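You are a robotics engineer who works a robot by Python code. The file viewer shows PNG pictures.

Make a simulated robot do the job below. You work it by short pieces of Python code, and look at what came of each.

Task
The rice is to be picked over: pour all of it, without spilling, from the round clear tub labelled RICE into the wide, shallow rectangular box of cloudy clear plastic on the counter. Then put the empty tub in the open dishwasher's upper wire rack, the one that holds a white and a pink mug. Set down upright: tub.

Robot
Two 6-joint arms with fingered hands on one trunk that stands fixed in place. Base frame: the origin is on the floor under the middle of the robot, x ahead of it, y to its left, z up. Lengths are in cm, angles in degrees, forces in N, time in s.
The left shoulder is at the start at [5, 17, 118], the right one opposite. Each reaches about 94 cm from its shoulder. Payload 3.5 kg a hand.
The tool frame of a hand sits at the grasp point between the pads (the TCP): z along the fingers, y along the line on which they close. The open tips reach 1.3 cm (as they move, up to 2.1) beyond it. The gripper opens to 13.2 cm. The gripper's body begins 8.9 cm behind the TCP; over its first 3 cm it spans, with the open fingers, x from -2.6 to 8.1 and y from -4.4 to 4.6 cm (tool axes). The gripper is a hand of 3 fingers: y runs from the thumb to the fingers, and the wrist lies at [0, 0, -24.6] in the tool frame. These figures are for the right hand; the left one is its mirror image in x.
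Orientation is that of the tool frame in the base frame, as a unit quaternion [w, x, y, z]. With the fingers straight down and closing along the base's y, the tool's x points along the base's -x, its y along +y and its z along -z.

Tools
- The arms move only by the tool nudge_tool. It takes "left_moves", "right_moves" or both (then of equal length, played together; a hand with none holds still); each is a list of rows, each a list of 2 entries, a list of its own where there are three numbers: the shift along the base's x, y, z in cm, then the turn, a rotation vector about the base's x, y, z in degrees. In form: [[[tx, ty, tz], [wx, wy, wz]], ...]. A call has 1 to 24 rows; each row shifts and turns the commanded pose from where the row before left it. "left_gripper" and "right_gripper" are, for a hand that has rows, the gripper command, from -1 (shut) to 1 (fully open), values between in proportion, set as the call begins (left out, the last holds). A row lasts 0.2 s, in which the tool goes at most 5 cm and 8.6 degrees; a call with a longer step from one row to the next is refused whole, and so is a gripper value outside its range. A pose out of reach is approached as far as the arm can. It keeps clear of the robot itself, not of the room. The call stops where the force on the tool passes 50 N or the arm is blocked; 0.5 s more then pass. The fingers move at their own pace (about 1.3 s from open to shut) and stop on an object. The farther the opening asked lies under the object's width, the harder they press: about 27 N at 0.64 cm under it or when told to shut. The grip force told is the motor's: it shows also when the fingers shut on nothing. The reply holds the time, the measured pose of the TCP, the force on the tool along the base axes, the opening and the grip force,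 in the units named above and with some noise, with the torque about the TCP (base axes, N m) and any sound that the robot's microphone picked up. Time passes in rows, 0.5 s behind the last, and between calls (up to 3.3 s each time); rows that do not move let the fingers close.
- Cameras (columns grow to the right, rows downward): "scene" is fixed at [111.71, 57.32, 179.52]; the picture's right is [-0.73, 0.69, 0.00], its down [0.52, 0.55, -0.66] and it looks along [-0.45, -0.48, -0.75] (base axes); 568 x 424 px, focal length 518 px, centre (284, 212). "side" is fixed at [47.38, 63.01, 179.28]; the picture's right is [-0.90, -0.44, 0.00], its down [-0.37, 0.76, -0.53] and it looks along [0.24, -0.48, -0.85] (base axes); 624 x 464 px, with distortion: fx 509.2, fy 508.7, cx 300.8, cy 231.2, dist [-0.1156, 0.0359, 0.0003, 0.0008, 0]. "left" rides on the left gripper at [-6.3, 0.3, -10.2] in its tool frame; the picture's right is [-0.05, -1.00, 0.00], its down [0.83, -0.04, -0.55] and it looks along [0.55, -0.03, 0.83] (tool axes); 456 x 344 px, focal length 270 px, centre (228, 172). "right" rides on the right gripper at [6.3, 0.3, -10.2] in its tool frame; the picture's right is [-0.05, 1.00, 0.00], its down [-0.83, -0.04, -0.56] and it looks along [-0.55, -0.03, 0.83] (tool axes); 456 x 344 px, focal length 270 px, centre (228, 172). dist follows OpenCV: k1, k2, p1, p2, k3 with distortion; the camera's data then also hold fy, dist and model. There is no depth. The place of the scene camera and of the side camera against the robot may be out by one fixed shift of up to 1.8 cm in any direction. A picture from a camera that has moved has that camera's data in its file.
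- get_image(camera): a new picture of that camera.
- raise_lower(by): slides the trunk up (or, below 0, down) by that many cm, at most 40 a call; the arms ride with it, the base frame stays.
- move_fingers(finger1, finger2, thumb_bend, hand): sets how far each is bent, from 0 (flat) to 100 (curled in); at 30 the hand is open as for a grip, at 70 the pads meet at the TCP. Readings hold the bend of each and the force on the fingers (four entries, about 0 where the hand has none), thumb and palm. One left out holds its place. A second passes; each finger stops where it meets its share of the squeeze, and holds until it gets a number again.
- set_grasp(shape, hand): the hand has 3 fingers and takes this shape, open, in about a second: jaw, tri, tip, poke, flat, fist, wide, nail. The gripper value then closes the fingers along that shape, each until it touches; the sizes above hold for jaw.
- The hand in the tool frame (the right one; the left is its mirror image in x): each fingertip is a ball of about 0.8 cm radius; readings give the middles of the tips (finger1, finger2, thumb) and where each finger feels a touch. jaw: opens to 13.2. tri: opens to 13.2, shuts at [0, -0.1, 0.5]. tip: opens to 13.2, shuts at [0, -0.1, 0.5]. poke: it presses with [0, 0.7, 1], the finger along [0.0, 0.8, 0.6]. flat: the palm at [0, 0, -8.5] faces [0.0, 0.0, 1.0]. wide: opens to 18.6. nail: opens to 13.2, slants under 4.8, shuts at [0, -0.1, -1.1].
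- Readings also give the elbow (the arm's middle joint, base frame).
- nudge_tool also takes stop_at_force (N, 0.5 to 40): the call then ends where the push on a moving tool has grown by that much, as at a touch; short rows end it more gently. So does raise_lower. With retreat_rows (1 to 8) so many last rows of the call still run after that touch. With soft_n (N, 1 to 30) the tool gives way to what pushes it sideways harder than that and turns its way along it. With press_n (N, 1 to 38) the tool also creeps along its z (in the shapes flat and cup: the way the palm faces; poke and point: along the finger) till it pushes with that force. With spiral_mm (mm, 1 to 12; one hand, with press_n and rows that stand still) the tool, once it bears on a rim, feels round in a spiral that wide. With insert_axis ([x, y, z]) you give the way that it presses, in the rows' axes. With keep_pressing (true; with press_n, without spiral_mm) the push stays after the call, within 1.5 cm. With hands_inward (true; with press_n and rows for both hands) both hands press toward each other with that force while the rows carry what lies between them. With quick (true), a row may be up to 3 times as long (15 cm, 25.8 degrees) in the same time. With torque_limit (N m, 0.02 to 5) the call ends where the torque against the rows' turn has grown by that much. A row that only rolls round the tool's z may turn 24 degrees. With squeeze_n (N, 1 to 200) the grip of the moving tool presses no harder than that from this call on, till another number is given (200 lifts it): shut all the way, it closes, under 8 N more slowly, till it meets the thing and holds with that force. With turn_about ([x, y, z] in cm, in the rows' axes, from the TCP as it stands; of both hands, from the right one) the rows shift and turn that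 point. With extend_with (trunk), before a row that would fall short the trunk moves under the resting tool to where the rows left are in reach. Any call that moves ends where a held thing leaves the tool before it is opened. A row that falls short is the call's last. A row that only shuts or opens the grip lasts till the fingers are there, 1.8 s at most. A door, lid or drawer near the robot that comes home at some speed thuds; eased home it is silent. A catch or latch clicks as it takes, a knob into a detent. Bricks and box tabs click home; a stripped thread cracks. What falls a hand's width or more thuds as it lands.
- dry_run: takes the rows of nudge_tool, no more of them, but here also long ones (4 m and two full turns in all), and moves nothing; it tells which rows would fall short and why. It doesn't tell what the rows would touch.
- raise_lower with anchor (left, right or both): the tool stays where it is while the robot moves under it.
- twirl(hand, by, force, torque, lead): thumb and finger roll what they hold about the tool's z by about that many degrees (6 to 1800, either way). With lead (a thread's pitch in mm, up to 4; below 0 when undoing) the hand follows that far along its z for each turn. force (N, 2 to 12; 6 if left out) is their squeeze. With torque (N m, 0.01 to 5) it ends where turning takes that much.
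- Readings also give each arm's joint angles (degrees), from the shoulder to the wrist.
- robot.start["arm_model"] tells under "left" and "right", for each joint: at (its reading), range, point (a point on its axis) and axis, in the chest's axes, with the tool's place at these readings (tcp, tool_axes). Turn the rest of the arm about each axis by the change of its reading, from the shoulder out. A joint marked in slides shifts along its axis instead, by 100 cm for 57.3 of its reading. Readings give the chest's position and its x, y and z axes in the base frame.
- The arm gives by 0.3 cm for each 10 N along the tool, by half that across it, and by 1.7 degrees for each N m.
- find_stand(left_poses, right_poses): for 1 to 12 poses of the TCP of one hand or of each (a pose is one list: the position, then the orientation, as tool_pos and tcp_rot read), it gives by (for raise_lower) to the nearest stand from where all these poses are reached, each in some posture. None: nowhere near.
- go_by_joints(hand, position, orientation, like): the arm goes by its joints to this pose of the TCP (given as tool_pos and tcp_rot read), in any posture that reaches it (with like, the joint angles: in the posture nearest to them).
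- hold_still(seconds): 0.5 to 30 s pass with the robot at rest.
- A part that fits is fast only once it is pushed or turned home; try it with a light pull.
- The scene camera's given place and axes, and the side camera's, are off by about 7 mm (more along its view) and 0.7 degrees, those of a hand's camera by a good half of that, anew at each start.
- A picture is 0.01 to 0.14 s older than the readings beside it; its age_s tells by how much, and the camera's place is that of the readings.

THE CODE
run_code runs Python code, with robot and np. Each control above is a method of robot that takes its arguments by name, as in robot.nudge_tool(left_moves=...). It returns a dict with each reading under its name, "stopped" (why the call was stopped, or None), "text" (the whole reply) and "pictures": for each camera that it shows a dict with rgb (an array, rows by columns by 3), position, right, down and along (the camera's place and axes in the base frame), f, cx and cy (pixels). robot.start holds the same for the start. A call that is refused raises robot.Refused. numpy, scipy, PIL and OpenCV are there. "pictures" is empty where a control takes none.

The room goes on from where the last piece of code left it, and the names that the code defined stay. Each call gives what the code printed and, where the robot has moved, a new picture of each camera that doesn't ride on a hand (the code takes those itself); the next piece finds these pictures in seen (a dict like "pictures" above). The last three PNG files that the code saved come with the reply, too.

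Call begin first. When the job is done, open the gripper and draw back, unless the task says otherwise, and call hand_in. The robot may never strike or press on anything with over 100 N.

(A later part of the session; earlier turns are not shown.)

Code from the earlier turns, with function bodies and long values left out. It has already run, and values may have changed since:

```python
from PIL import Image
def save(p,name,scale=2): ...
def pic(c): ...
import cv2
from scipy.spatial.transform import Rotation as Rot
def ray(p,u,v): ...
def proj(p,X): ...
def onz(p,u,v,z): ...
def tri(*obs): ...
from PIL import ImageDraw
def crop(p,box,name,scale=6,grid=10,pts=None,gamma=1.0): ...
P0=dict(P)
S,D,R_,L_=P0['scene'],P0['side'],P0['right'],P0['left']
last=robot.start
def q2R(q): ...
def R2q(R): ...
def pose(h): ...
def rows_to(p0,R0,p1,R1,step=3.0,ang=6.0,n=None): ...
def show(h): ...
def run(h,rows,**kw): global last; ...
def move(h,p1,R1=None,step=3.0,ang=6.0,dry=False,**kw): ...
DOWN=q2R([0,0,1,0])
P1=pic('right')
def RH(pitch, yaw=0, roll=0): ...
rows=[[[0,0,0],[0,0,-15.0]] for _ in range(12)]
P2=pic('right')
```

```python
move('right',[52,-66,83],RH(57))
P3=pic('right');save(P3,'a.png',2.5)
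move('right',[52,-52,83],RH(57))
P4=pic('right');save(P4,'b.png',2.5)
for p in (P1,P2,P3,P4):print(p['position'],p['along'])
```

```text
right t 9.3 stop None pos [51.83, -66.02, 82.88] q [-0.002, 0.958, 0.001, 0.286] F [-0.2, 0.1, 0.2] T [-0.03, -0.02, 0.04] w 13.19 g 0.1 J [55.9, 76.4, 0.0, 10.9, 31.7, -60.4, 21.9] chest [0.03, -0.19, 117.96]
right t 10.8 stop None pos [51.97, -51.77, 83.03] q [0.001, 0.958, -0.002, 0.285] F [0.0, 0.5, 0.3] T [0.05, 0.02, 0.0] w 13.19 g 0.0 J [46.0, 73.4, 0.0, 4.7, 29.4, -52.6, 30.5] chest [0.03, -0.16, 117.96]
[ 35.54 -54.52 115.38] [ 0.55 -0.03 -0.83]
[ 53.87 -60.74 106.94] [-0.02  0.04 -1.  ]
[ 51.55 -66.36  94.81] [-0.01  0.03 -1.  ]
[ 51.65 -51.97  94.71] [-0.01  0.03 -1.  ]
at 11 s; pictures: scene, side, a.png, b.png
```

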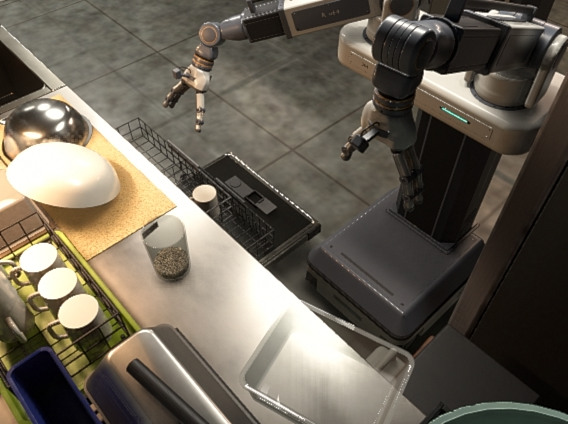

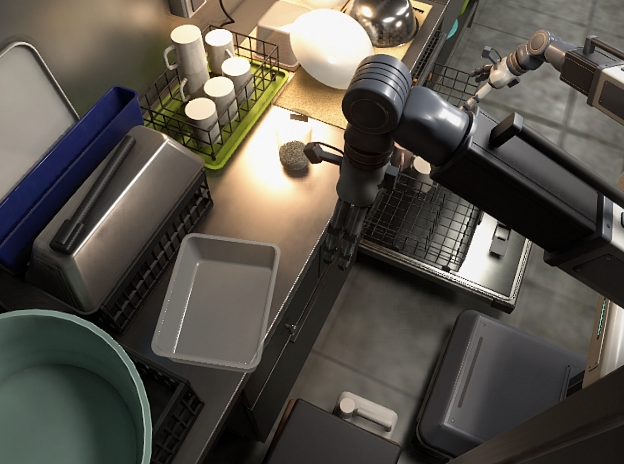

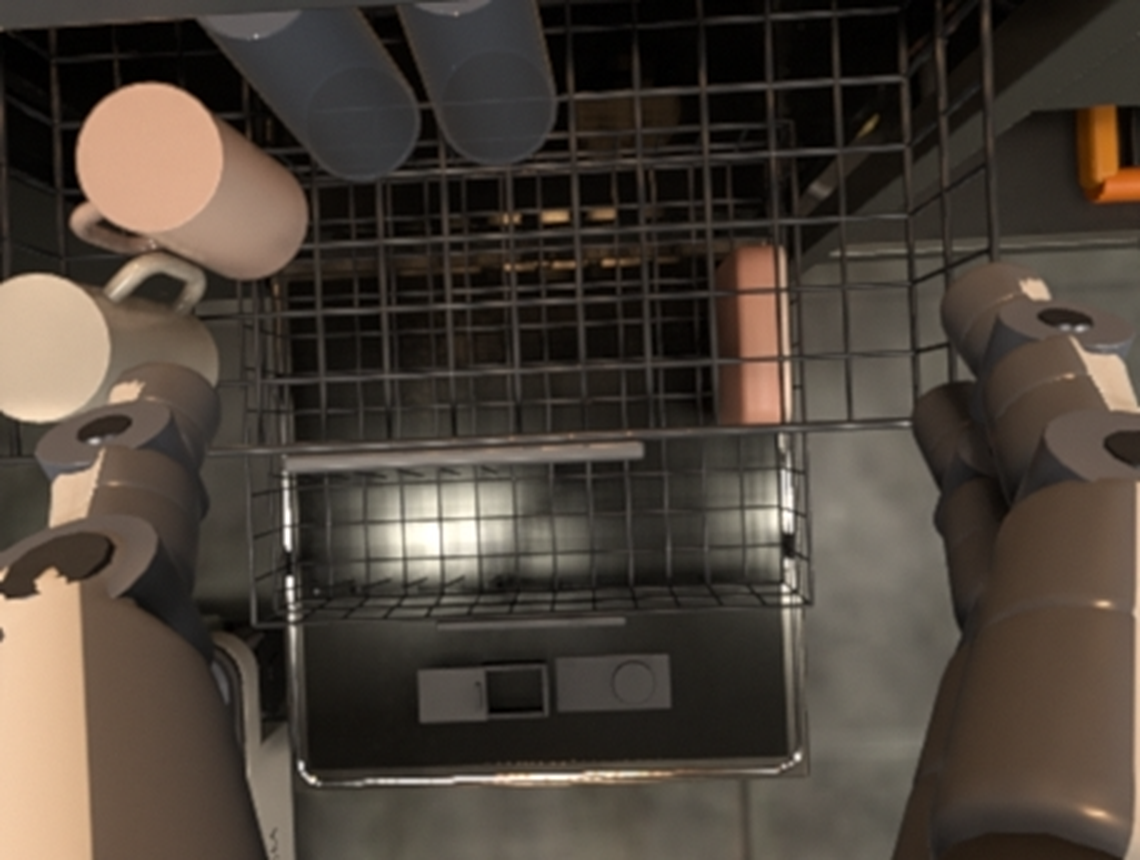

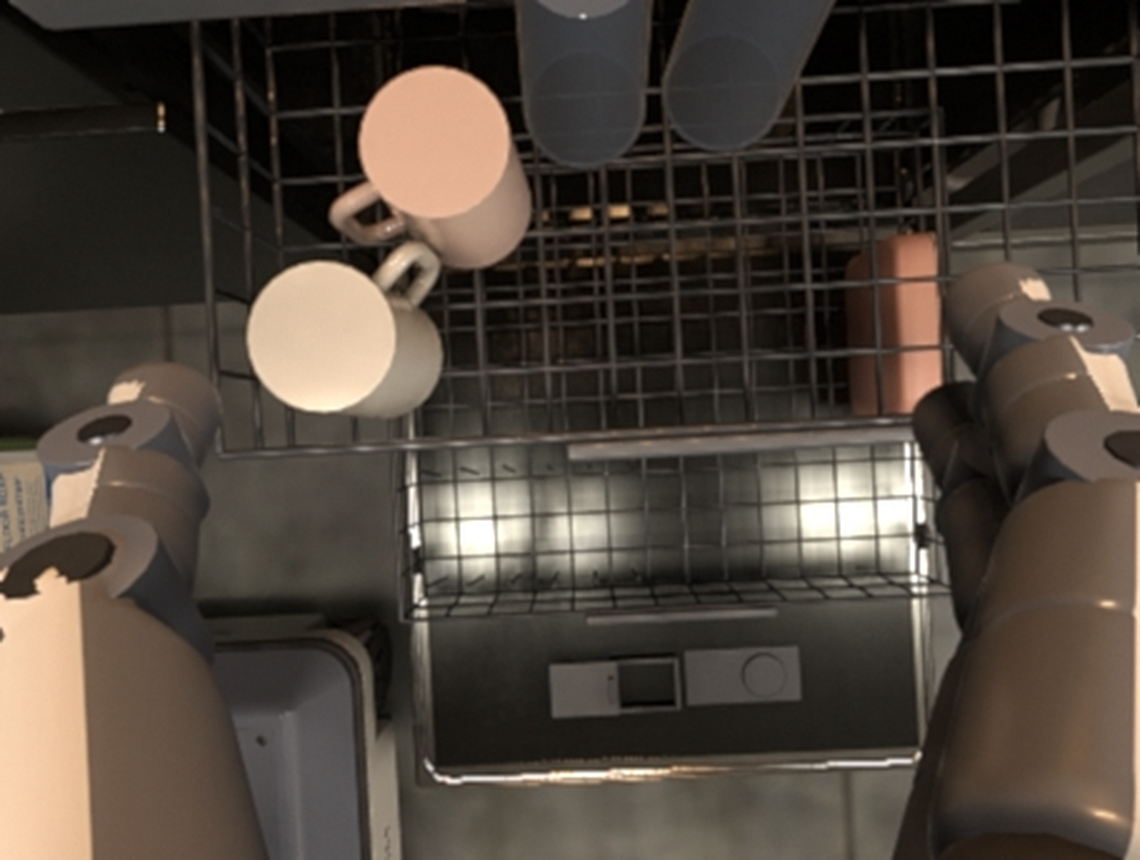

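```python
def s(p,u,v,k=2.5): return (p,(u+.5)/k-.5,(v+.5)/k-.5)
print('white top',tri(s(P1,764,276),s(P2,276,393),s(P4,321,337)))
print('pink top',tri(s(P1,685,376),s(P2,358,252),s(P3,150,157),s(P4,435,141)))
print('glass1 bottom',tri(s(P2,488,213),s(P3,362,122),s(P4,586,110)))
print('glass2 bottom',tri(s(P2,594,203),s(P3,498,107),s(P4,722,92)))
print('rack corner L',tri(s(P1,843,201),s(P4,220,455),s(S,230*2.5,196*2.5)))
print('rack corner R',tri(s(P1,187,238),s(S,137.7*2.5,117*2.5)))
print('handle L',tri(s(P1,622,206),s(P2,456,478),s(P3,286,465),s(P4,568,453)))
print('handle R',tri(s(P1,397,218),s(P2,719,468),s(P3,644,450)))
print('tray L front',tri(s(P1,866,459),s(P2,38,170)))
print('tray L front low',tri(s(P1,851,438),s(P2,76,204)))
def ortho(p,z,xr,yr,name=None,k=20,gamma=0.6):
    xs=np.arange(xr[1],xr[0],-1/k);ys=np.arange(yr[1],yr[0],-1/k)
    Y,X=np.meshgrid(ys,xs)
    uv=proj(p,np.c_[X.ravel(),Y.ravel(),np.full(X.size,z)]).astype(np.float32)
    a=(255*(np.asarray(p['rgb'])/255.)**gamma).astype(np.uint8)
    o=cv2.remap(a,uv[:,0].reshape(X.shape),uv[:,1].reshape(X.shape),cv2.INTER_CUBIC)
    if name: 
        im=Image.fromarray(o);axes(im,xr,yr,k);im.save(name)
    return o
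def axes(im,xr,yr,k):
    d=ImageDraw.Draw(im)
    for x in range(int(np.ceil(xr[0]/2)*2),int(xr[1]),2):
        Y=(xr[1]-x)*k;d.line([0,Y,8,Y],fill=(255,0,0));d.text((10,Y-5),str(x),fill=(255,0,0))
    for y in range(int(np.ceil(yr[0]/2)*2),int(yr[1]),2):
        X=(yr[1]-y)*k;d.line([X,0,X,8],fill=(255,0,0));d.text((X-8,10),str(y),fill=(255,0,0))
for z in np.arange(50,60,0.5):
    a=ortho(P3,z,(52,66),(-72,-52),k=8).mean(2);b=ortho(P4,z,(52,66),(-72,-52),k=8).mean(2);c=ortho(P2,z,(52,66),(-72,-52),k=8).mean(2)
    hp=lambda a:a-cv2.GaussianBlur(a,(0,0),6)
    print(z,np.corrcoef(hp(a).ravel(),hp(b).ravel())[0,1].round(2),np.corrcoef(hp(a).ravel(),hp(c).ravel())[0,1].round(2))
```

```text
white top (array([ 56.44, -39.56,  62.53]), [0.32, 0.08, 0.25])
pink top (array([ 65.42, -45.59,  62.68]), [0.38, 0.15, 0.07, 0.24])
glass1 bottom (array([ 70.8 , -52.87,  53.31]), [0.17, 0.1, 0.12])
glass2 bottom (array([ 71.36, -61.3 ,  53.07]), [0.29, 0.13, 0.25])
rack corner L (array([ 50.2 , -33.97,  62.65]), [0.6, 0.92, 1.39])
rack corner R (array([ 49.72, -83.75,  65.14]), [0.55, 0.55])
handle L (array([ 50.27, -51.14,  61.72]), [0.21, 0.07, 0.1, 0.25])
handle R (array([ 50.27, -68.91,  62.08]), [0.13, 0.11, 0.05])
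tray L front (array([ 67.49, -33.17,  73.33]), [0.29, 0.29])
tray L front low (array([ 66.05, -34.28,  72.39]), [0.24, 0.24])
50.0 0.2 0.05
50.5 0.19 0.12
51.0 0.17 0.19
51.5 0.17 0.26
52.0 0.25 0.33
52.5 0.36 0.4
53.0 0.36 0.44
53.5 0.23 0.45
54.0 0.12 0.42
54.5 0.11 0.35
55.0 0.18 0.25
55.5 0.23 0.14
56.0 0.17 0.03
56.5 0.17 -0.05
57.0 0.22 -0.09
57.5 0.23 -0.09
58.0 0.21 -0.1
58.5 0.2 -0.1
59.0 0.17 -0.08
59.5 0.16 -0.07
at 11 s; pictures: none, as the robot has not moved
```

```python
ortho(P3,53,(46,76),(-88,-42),'a.png',k=25)
move('right',[52,-48,104],RH(57))
move('right',[64,-16,112],RH(40,10))
P5=pic('right');save(P5,'b.png',2.5)
```

```text
right t 13.1 stop None pos [52.13, -48.24, 103.81] q [0.002, 0.959, 0.001, 0.283] F [0.0, 0.2, -1.1] T [-0.02, -0.01, -0.02] w 13.19 g 0.0 J [42.8, 98.3, 0.0, 2.4, 22.3, -74.0, 45.7] chest [0.03, -0.16, 117.96]
right t 14.4 stop None pos [57.1, -35.69, 107.0] q [-0.013, 0.942, 0.032, 0.335] F [0.1, 0.3, 0.6] T [0.0, 0.02, 0.0] w 13.19 g 0.2 J [28.6, 101.3, 0.0, 0.2, 21.6, -68.2, 55.4] chest [0.04, -0.14, 117.95]
  !! right hand out of reach, approached as far as the arm can: row 5 (row 5: joint 3 at its end (1 is at the shoulder); short by 1.0 cm and 1.0 degrees)
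at 14 s; pictures: scene, side, a.png, b.png
```

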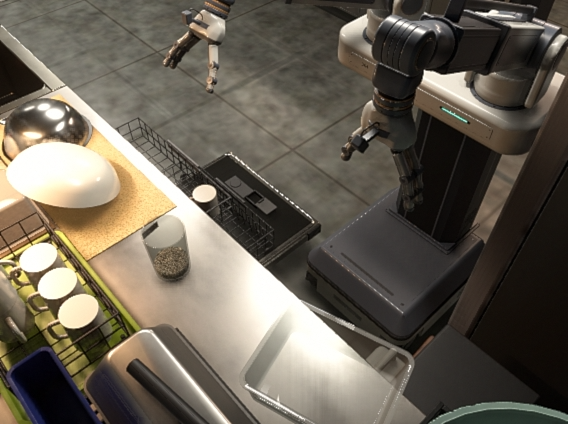

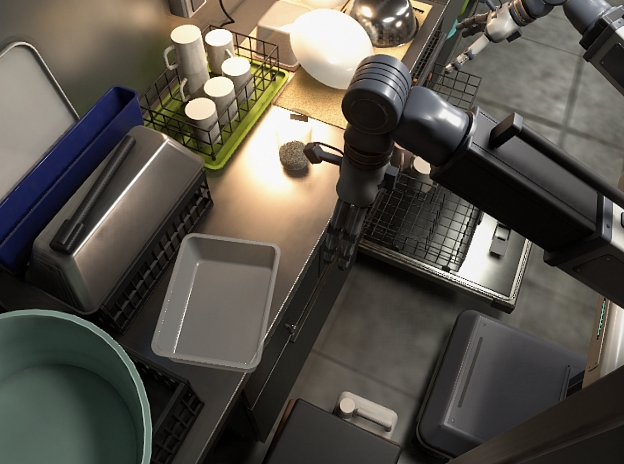

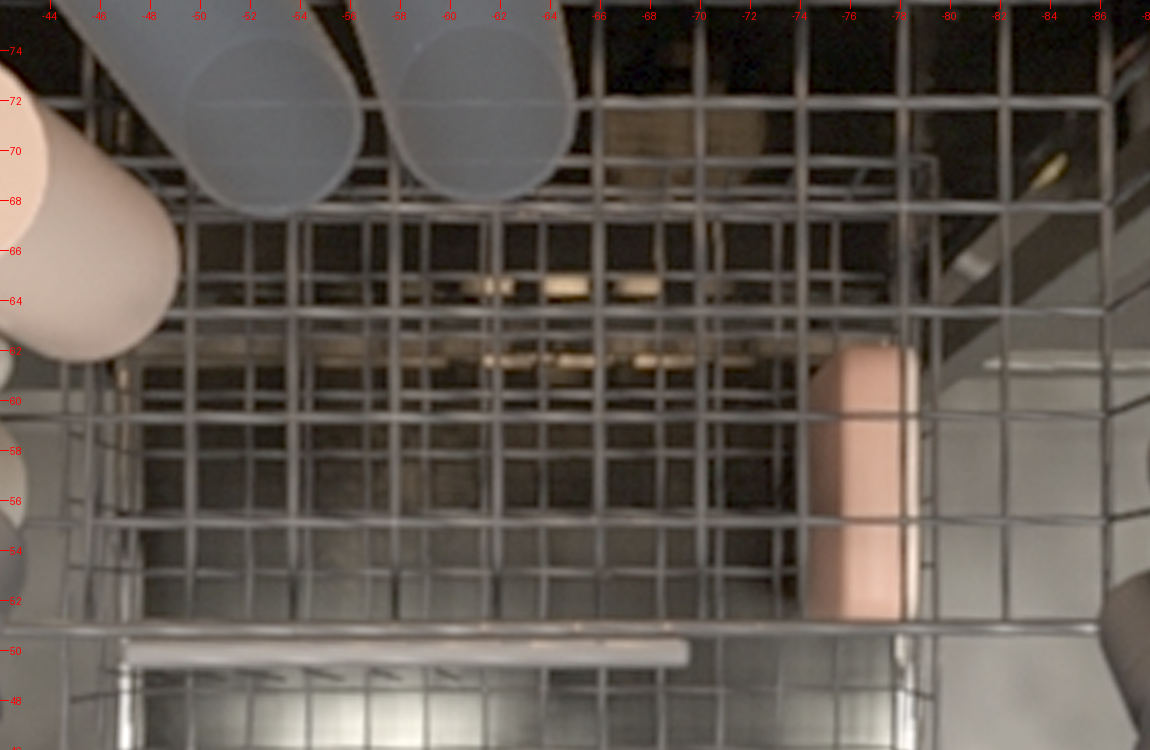

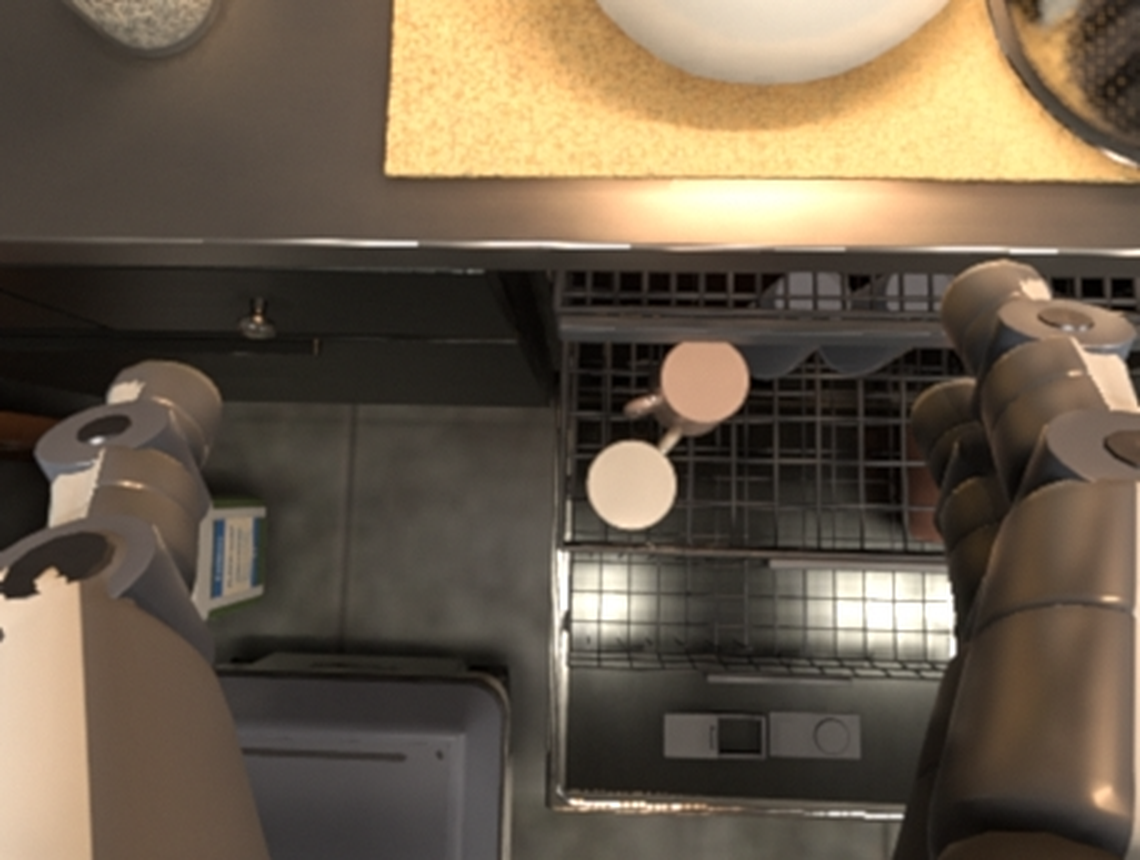

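```python
from scipy.optimize import least_squares
AM=robot.start['arm_model']
def fk(h,J,chest=118.0):
    m=AM[h];Rr=Rot.identity();t=np.zeros(3);pts=[]
    for i in range(7):
        d=J[i]-m['at'][i];a=np.array(m['axis'][i]);p=np.array(m['point'][i])
        pts.append(Rr.apply(p)+t+[0.05,0,chest])
        if m['slides'][i]: t=t+Rr.apply(a*d*100/57.3)
        elif np.linalg.norm(a)>0:
            r=Rot.from_rotvec(a/np.linalg.norm(a)*np.radians(d)); t=t+Rr.apply(p-r.apply(p)); Rr=Rr*r
    return Rr.apply(m['tcp'])+t+[0.05,0,chest],Rr*Rot.from_matrix(np.array(m['tool_axes']).T),pts
def ik(h,p,R,J0=None,chest=None):
    if J0 is None:J0=last[h+'_joint angles']
    if chest is None: chest=last['chest position'][2]
    idx=[0,1,3,4,5,6]
    def f(x):
        J=np.zeros(7);J[idx]=x;P_,R_,_=fk(h,J,chest)
        return np.r_[P_-p,np.degrees((R_*R.inv()).as_rotvec())]
    r=least_squares(f,np.array(J0,float)[idx]);J=np.zeros(7);J[idx]=r.x
    rg=np.array(AM[h]['range']);ok=bool(np.all(J>=rg[:,0]-1e-6)&np.all(J<=rg[:,1]+1e-6) and r.cost<1e-3)
    return J.round(1),ok
print(fk('right',last['right_joint angles'])[0],last['right_tool_pos'])
print(ik('right',[80,-14,112],RH(55,5)))
print(ik('right',[70,-13,106],RH(20,5)))
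move('right',[80,-16,112],RH(55,5))
P6=pic('right');save(P6,'a.png',2.5)
```

```text
[ 56.97 -35.76 107.37] [57.1, -35.69, 107.0]
(array([ -1.6, 103. ,   0. ,  11.8,   2.1, -68.1,  86.5]), True)
(array([ -2.7,  85. ,   0. ,   0.1,   8.3, -15.2,  81.2]), True)
right t 17.6 stop None pos [79.63, -16.07, 111.85] q [-0.015, 0.952, 0.043, 0.301] F [0.6, -0.5, 0.1] T [0.01, 0.03, 0.01] w 13.19 g 0.0 J [0.4, 103.2, 0.0, 11.5, 3.5, -68.3, 84.2] chest [0.0, 0.04, 117.91]
at 18 s; pictures: scene, side, a.png
```

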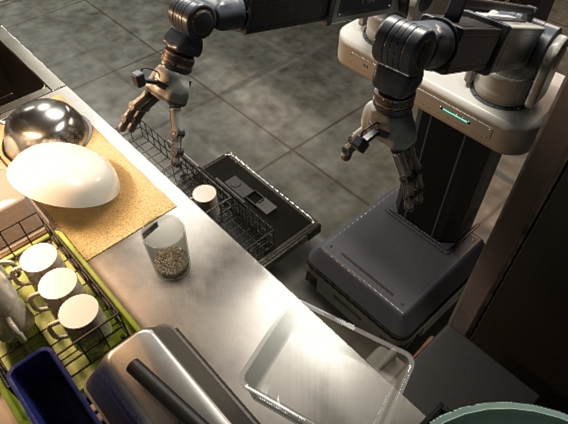

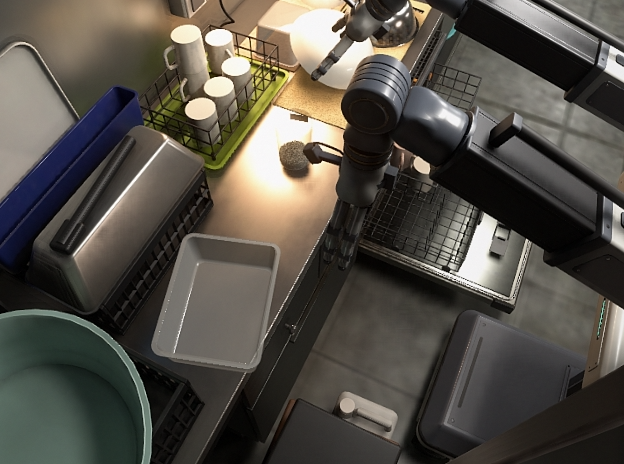

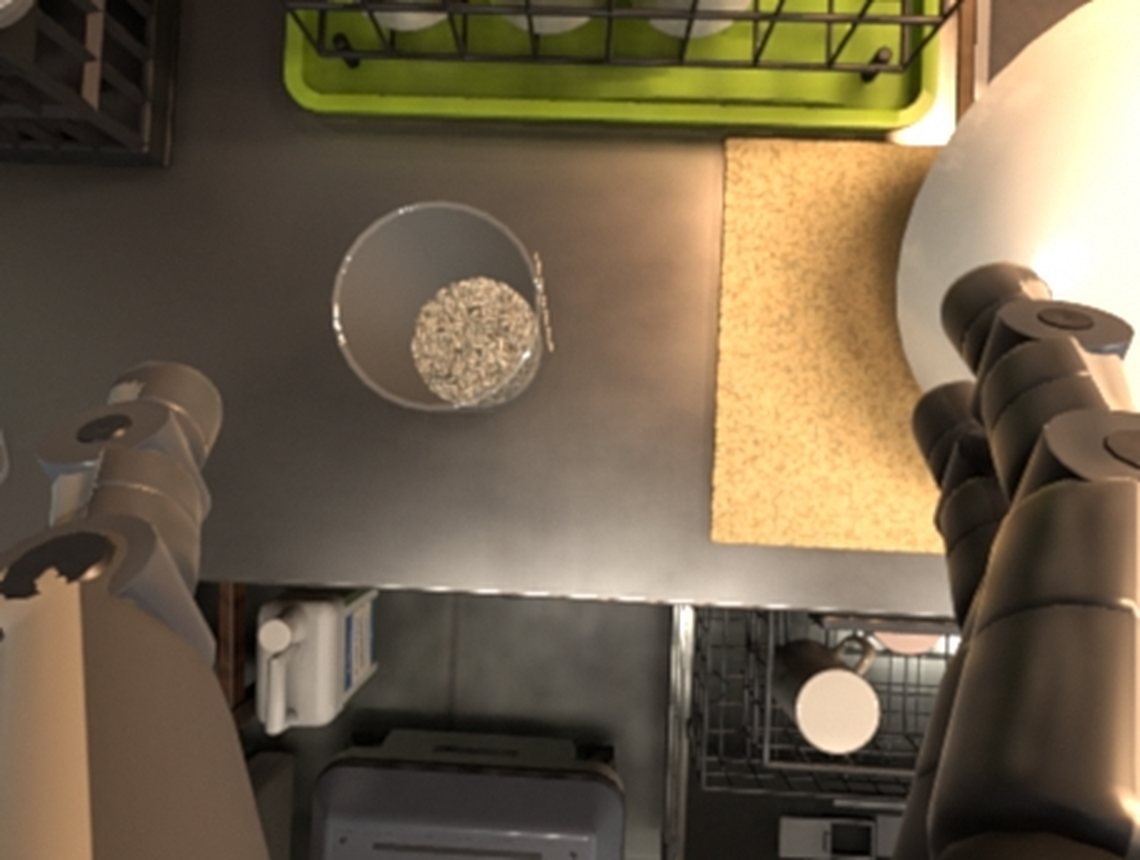

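```python
print(ik('right',[72,-11,104],RH(12,5)))
move('right',[72,-11,104],RH(12,5))
P7=pic('right');save(P7,'a.png',2.5)
crop(P6,(120,65,240,185),'b.png',8)
```

```text
(array([ -5.2,  78.3,   0. ,   1.2, -21.4,  -0.4, 111.4]), True)
right t 19.8 stop None pos [72.13, -10.88, 104.23] q [-0.029, 0.777, 0.035, 0.628] F [0.5, 0.0, -0.3] T [0.01, 0.01, 0.02] w 13.19 g 0.0 J [-5.2, 78.9, 0.0, 1.2, -2.8, -0.8, 92.8] chest [-0.02, 0.04, 117.92]
at 20 s; pictures: scene, side, a.png, b.png
```

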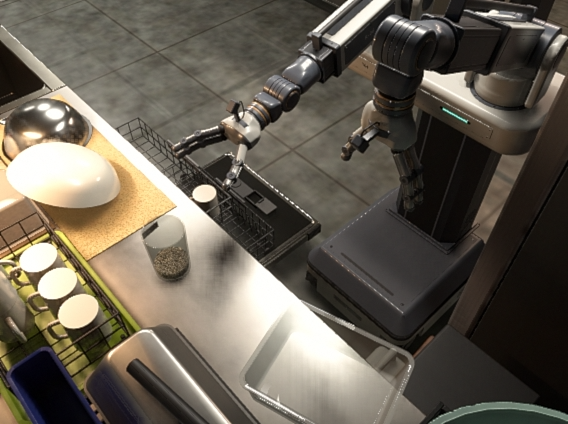

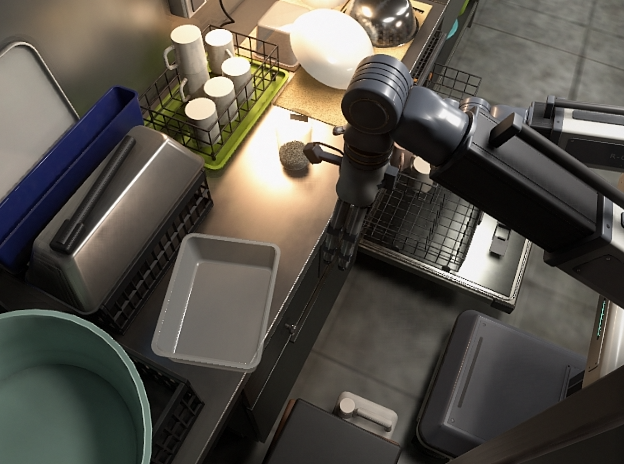

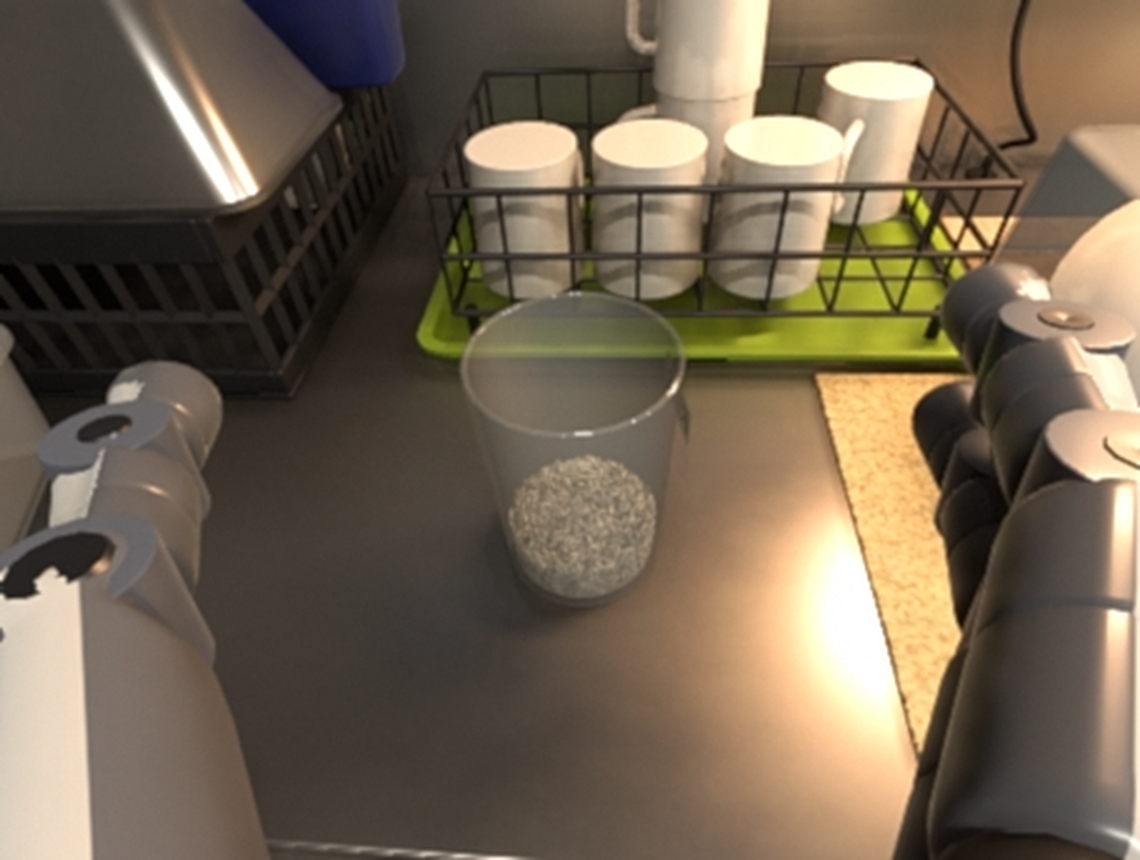

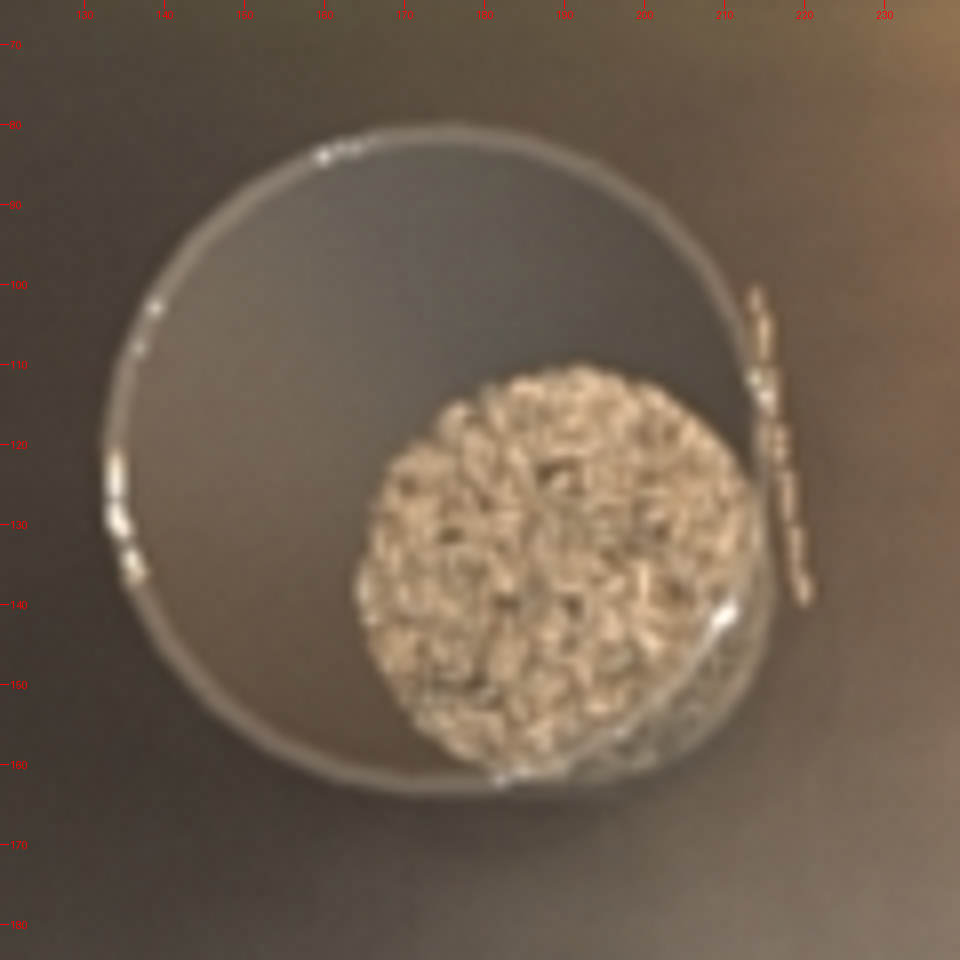

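```python
print('mat far',tri(s(P6,726,141),s(P7,815,374),(R_,273.5,222.5)))
print('mat near',tri(s(P6,712,541),s(P5,386,176),(R_,277.5,124.7)))
rim6=[(132.3,121),(174,79.7),(215.5,121),(174,163.8),(145,92),(203.5,91),(145,152)]
rim7=[s(P7,u,v)[1:] for u,v in [(460,370),(686,360),(575,292),(578,437),(495,314),(655,312),(495,413),(660,407)]]
def fitc(obs,x0):
    def f(x):
        r=[]
        for p,pts in obs:
            for u,v in pts:
                X=onz(p,u,v,x[2]);r.append(np.hypot(X[0]-x[0],X[1]-x[1])-x[3])
        return r
    r=least_squares(f,x0);return r.x,np.round(r.fun,2)
print(fitc([(P6,rim6),(P7,rim7)],[84,-10,95,4.5]))
def circ(c,r,n=60,R=None):
    t=np.linspace(0,2*np.pi,n,endpoint=False);q=np.c_[r*np.cos(t),r*np.sin(t),0*t]
    if R is not None:q=R.apply(q)
    return q+c
x,_=fitc([(P6,rim6),(P7,rim7)],[84,-10,95,4.5])
pts=np.r_[circ(x[:3],x[3]),circ([x[0],x[1],82.3],3.8)]
crop(P7,(170,100,290,260),'a.png',6,pts=proj(P7,pts))
crop(P6,(120,65,240,185),'b.png',6,pts=proj(P6,pts))
```

```text
mat far (array([ 98.08, -23.79,  82.87]), [0.09, 0.03, 0.12])
mat near (array([ 73.55, -23.99,  82.27]), [0.08, 0.22, 0.13])
(array([84.81, -9.51, 95.11,  4.53]), array([ 0.07,  0.02, -0.1 ,  0.02,  0.05,  0.01,  0.03,  0.  ,  0.05,
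       -0.06,  0.08,  0.01, -0.03, -0.22,  0.06]))
at 20 s; pictures: a.png, b.png
```

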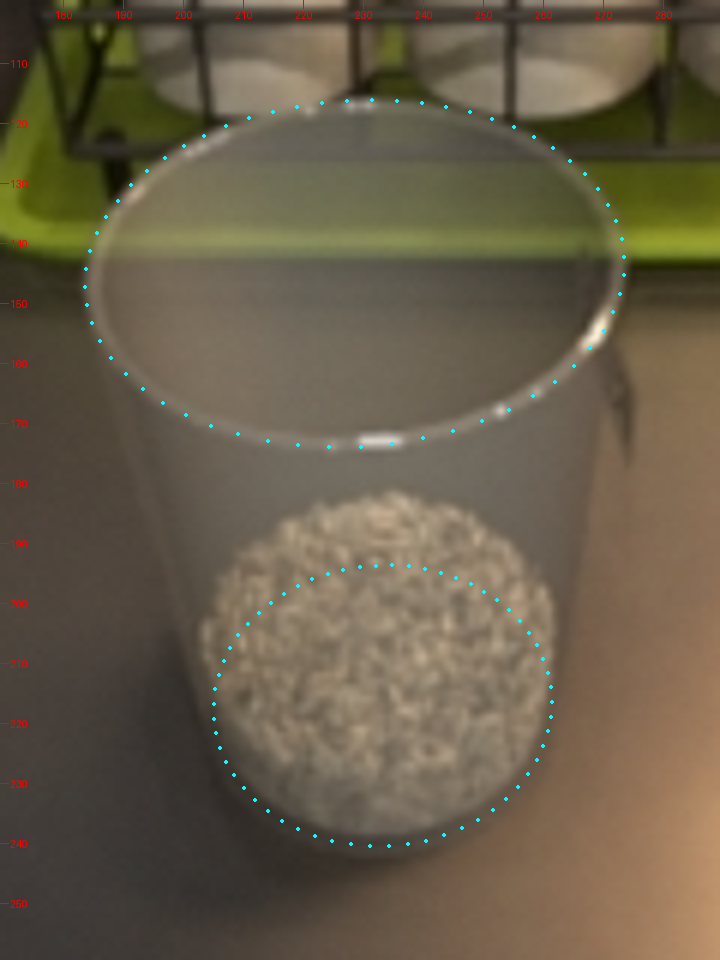

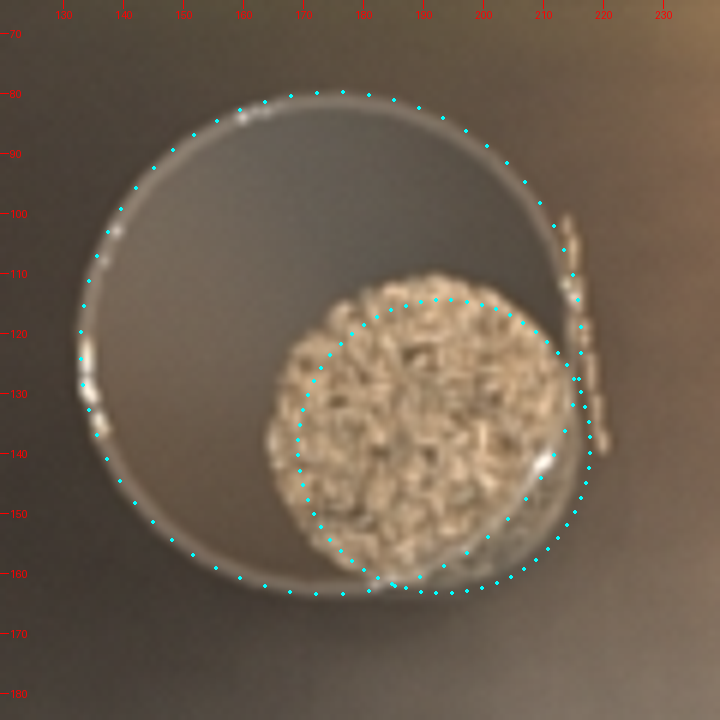

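```python
TUB=np.array([84.81,-9.51,82.3]);TH=12.8
print('cab foot',onz(L_,199,100,0),onz(L_,199,200,0))
def LH(pitch,yaw=0,roll=0):
    R0=Rot.from_matrix(np.array([[0,0,-1],[0,1,0],[1,0,0]],float).T)
    return Rot.from_euler('z',yaw,degrees=True)*Rot.from_euler('y',pitch,degrees=True)*R0*Rot.from_euler('z',roll,degrees=True)
print(ik('left',[74,25,120],LH(45,8)))
move('left',[74,25,120],LH(45,8))
Q1=pic('left');save(Q1,'a.png',2.5)
```

```text
cab foot [20.81 34.52  0.  ] [-41.29  34.98   0.  ]
(array([  6.1, 110.4,   0. ,   7.8,  -1.5, -65.5,  91.9]), True)
left t 22.7 stop None pos [73.98, 25.0, 119.96] q [0.384, -0.062, 0.921, 0.025] F [-0.4, -1.4, -1.0] T [0.0, 0.04, -0.01] w 13.21 g 0.1 J [6.3, 110.6, 0.0, 7.6, -1.1, -65.3, 91.5] chest [-0.02, 0.04, 117.91]
at 23 s; pictures: scene, side, a.png
```

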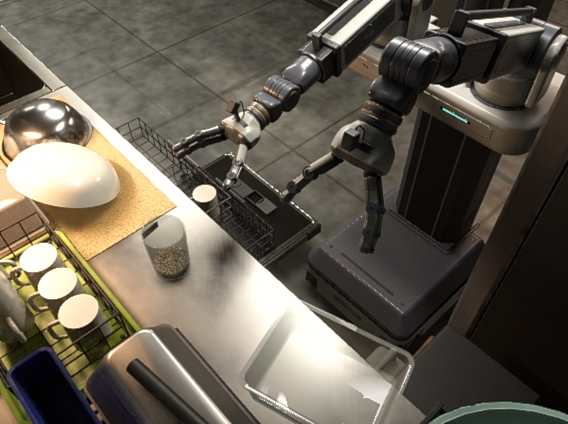

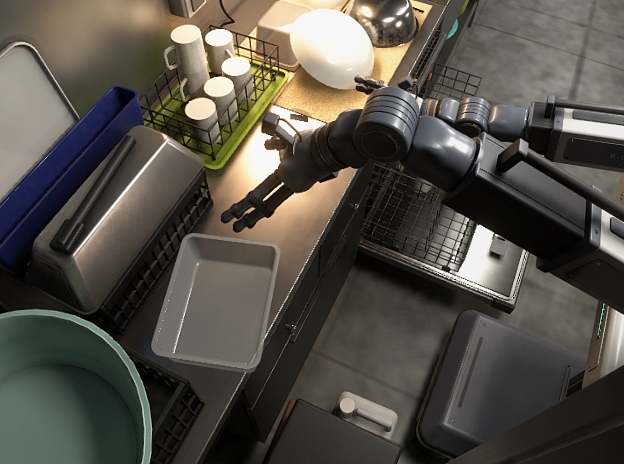

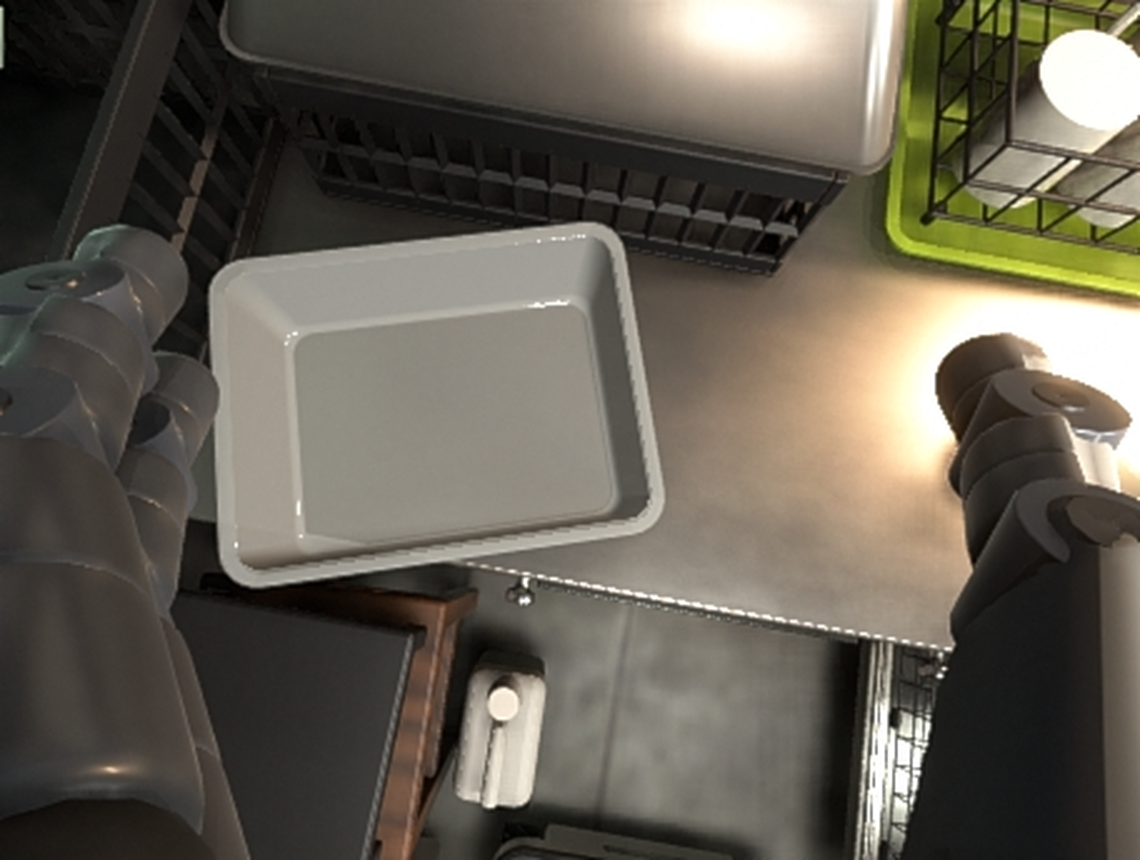

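```python
print(ik('left',[66,28,138],LH(35,10)))
move('left',[66,28,138],LH(35,10))
Q2=pic('left');save(Q2,'a.png',2.5)
```

```text
(array([ 10.3, 129.1,   0. ,   6.9,   0.2, -74.2,  89.8]), True)
left t 24.6 stop None pos [65.85, 28.03, 137.99] q [0.457, -0.077, 0.885, 0.043] F [-0.3, -0.3, 0.5] T [-0.02, 0.01, 0.02] w 13.21 g 0.1 J [10.1, 129.5, 0.0, 6.9, -0.2, -74.9, 89.8] chest [-0.03, 0.05, 117.91]
at 25 s; pictures: scene, side, a.png
```

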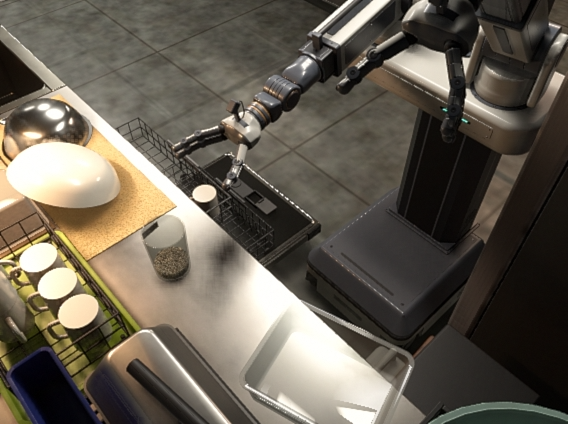

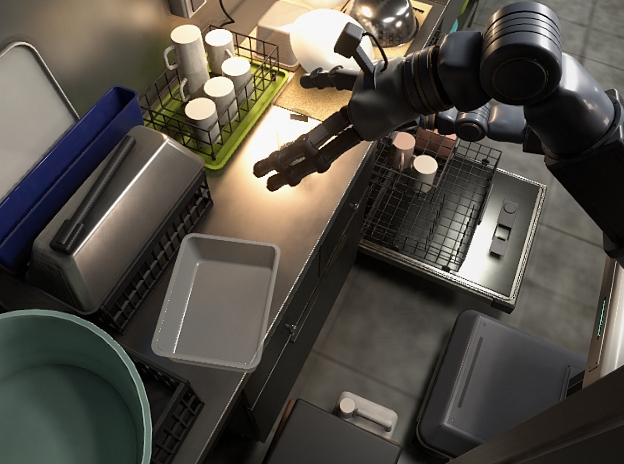

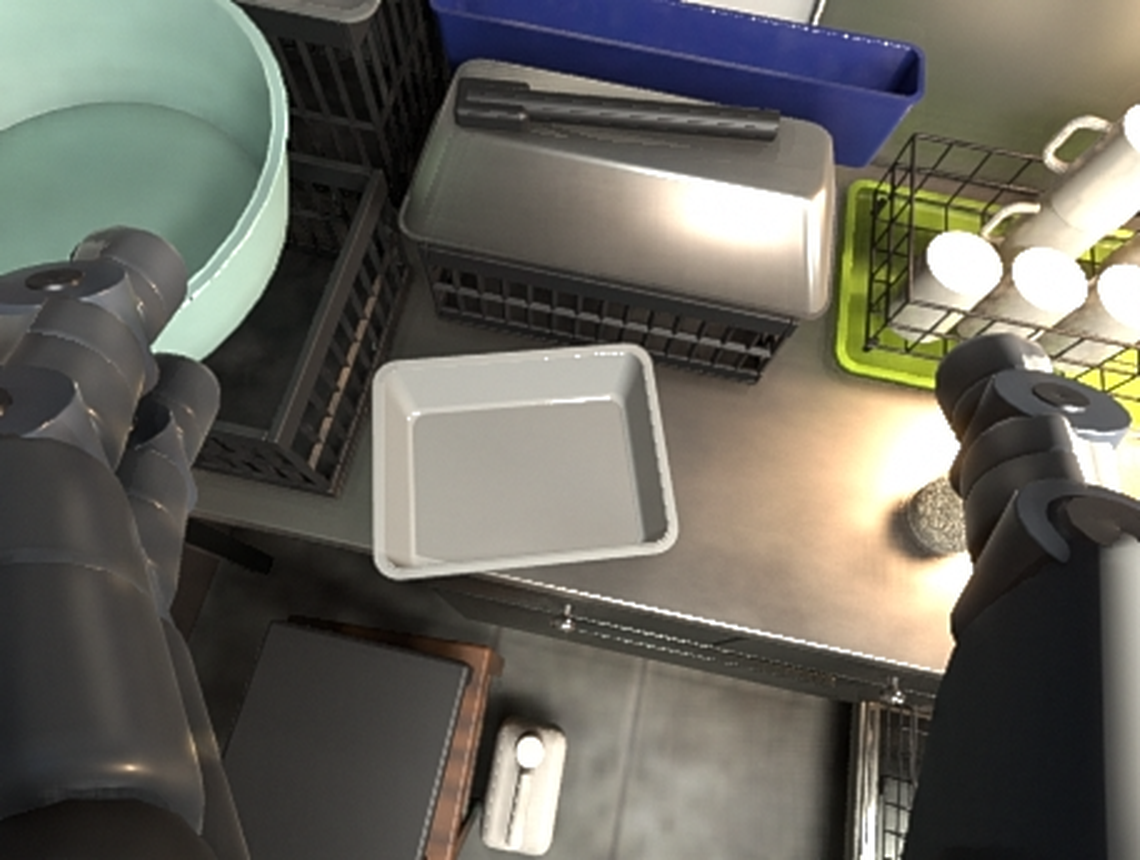

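```python
D2=seen['side'];S2=seen['scene']
C={}
C['far right']=tri(s(Q1,614,228),s(Q2,643,348),s(D,425,541,2.3))
C['near right']=tri(s(Q1,659,523),s(Q2,674,547),s(D,641,566,2.3))
C['near left']=tri(s(Q1,231,580),s(Q2,381,574),s(D,592,848,2.3))
C['far left']=tri(s(Q1,214,272),s(Q2,376,370),s(D,352,808,2.3))
for k,v in C.items():print(k,v)
print('hand only',tri(s(Q1,614,228),s(Q2,643,348)),tri(s(Q1,659,523),s(Q2,674,547)))
print('floor far right',tri(s(Q1,582,305),s(Q2,620,401),s(D,462,604,2.3)))
print('floor far left',tri(s(Q1,296,339),s(Q2,416,417),s(D,400,810,2.3)))
print('steel corner right',tri(s(Q1,882,167),s(Q2,822,315),s(P7,245,209)))
print('steel corner left',tri(s(Q1,228,50),s(Q2,402,230),s(D,212,718,2.3)))
print('basket foot',tri(s(Q1,775,275),s(Q2,757,382),s(P7,293,397),s(P6,168,167)))
ortho(Q1,90.5,(58,102),(0,56),'a.png',k=20,gamma=1)
```

```text
far right (array([92.83, 24.63, 91.78]), [0.18, 0.16, 0.18])
near right (array([74.44, 18.89, 92.25]), [0.27, 0.14, 0.37])
near left (array([66.89, 42.49, 91.45]), [0.42, 0.36, 0.77])
far left (array([84.62, 48.18, 92.49]), [0.38, 0.28, 0.5])
hand only (array([97.81, 24.37, 82.93]), [0.0, 0.0]) (array([74.85, 18.75, 90.73]), [0.05, 0.05])
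floor far right (array([90.  , 25.74, 84.59]), [0.29, 0.2, 0.5])
floor far left (array([83.46, 45.3 , 85.64]), [0.21, 0.23, 0.19])
steel corner right (array([97.59,  9.49, 95.57]), [0.36, 0.29, 0.64])
steel corner left (array([96.09, 48.08, 97.88]), [0.28, 0.43, 0.44])
basket foot (array([96.17, 11.3 , 82.26]), [0.43, 0.61, 0.37, 0.68])
at 25 s; pictures: a.png
```

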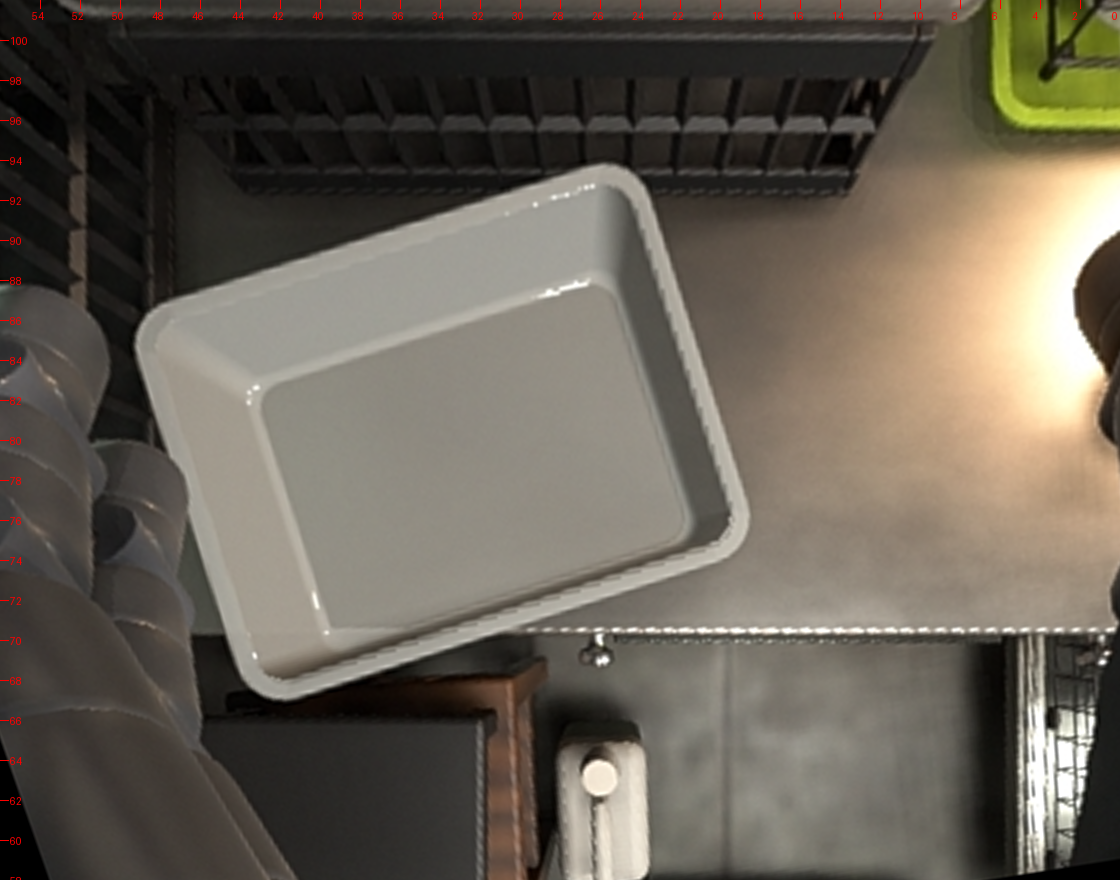

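```python
print('block',onz(D,393,172,128),onz(D,393,172,130),onz(D,393,172,126))
print('counter edge',onz(P7,120,338.5,82.3),onz(P6,200,237,82.3))
RG=RH(6,8)
zg=RG.apply([0,0,1])
G=TUB+[0,0,6.7]+0.3*zg
pre=G-11*zg
print(G,pre,ik('right',G,RG),ik('right',pre,RG))
move('right',pre+[0,0,3],RG,step=2)
P8=pic('right');save(P8,'a.png',2.5)
crop(seen['scene'],(130,80,380,300),'b.png',5)
```

```text
block [ 54.98  20.56 128.  ] [ 54.69  22.21 130.  ] [ 55.28  18.9  126.  ]
counter edge [69.56  0.76 82.3 ] [ 69.75 -11.28  82.3 ]
[85.11 -9.47 88.97] [ 74.27 -10.99  90.12] (array([ -4.2,  64.7,   0. ,  11.5, -11.3,  19.6, 100.3]), True) (array([ -3.3,  60.7,   0. ,   5.6, -11.7,  23.7, 100.3]), True)
right t 26.3 stop None pos [74.47, -11.07, 93.18] q [-0.046, 0.74, 0.051, 0.669] F [0.0, -0.3, -0.2] T [0.01, 0.02, 0.03] w 13.19 g 0.1 J [-3.3, 63.7, 0.0, 4.8, -12.9, 21.0, 101.6] chest [-0.03, 0.05, 117.92]
at 26 s; pictures: scene, side, a.png, b.png
```

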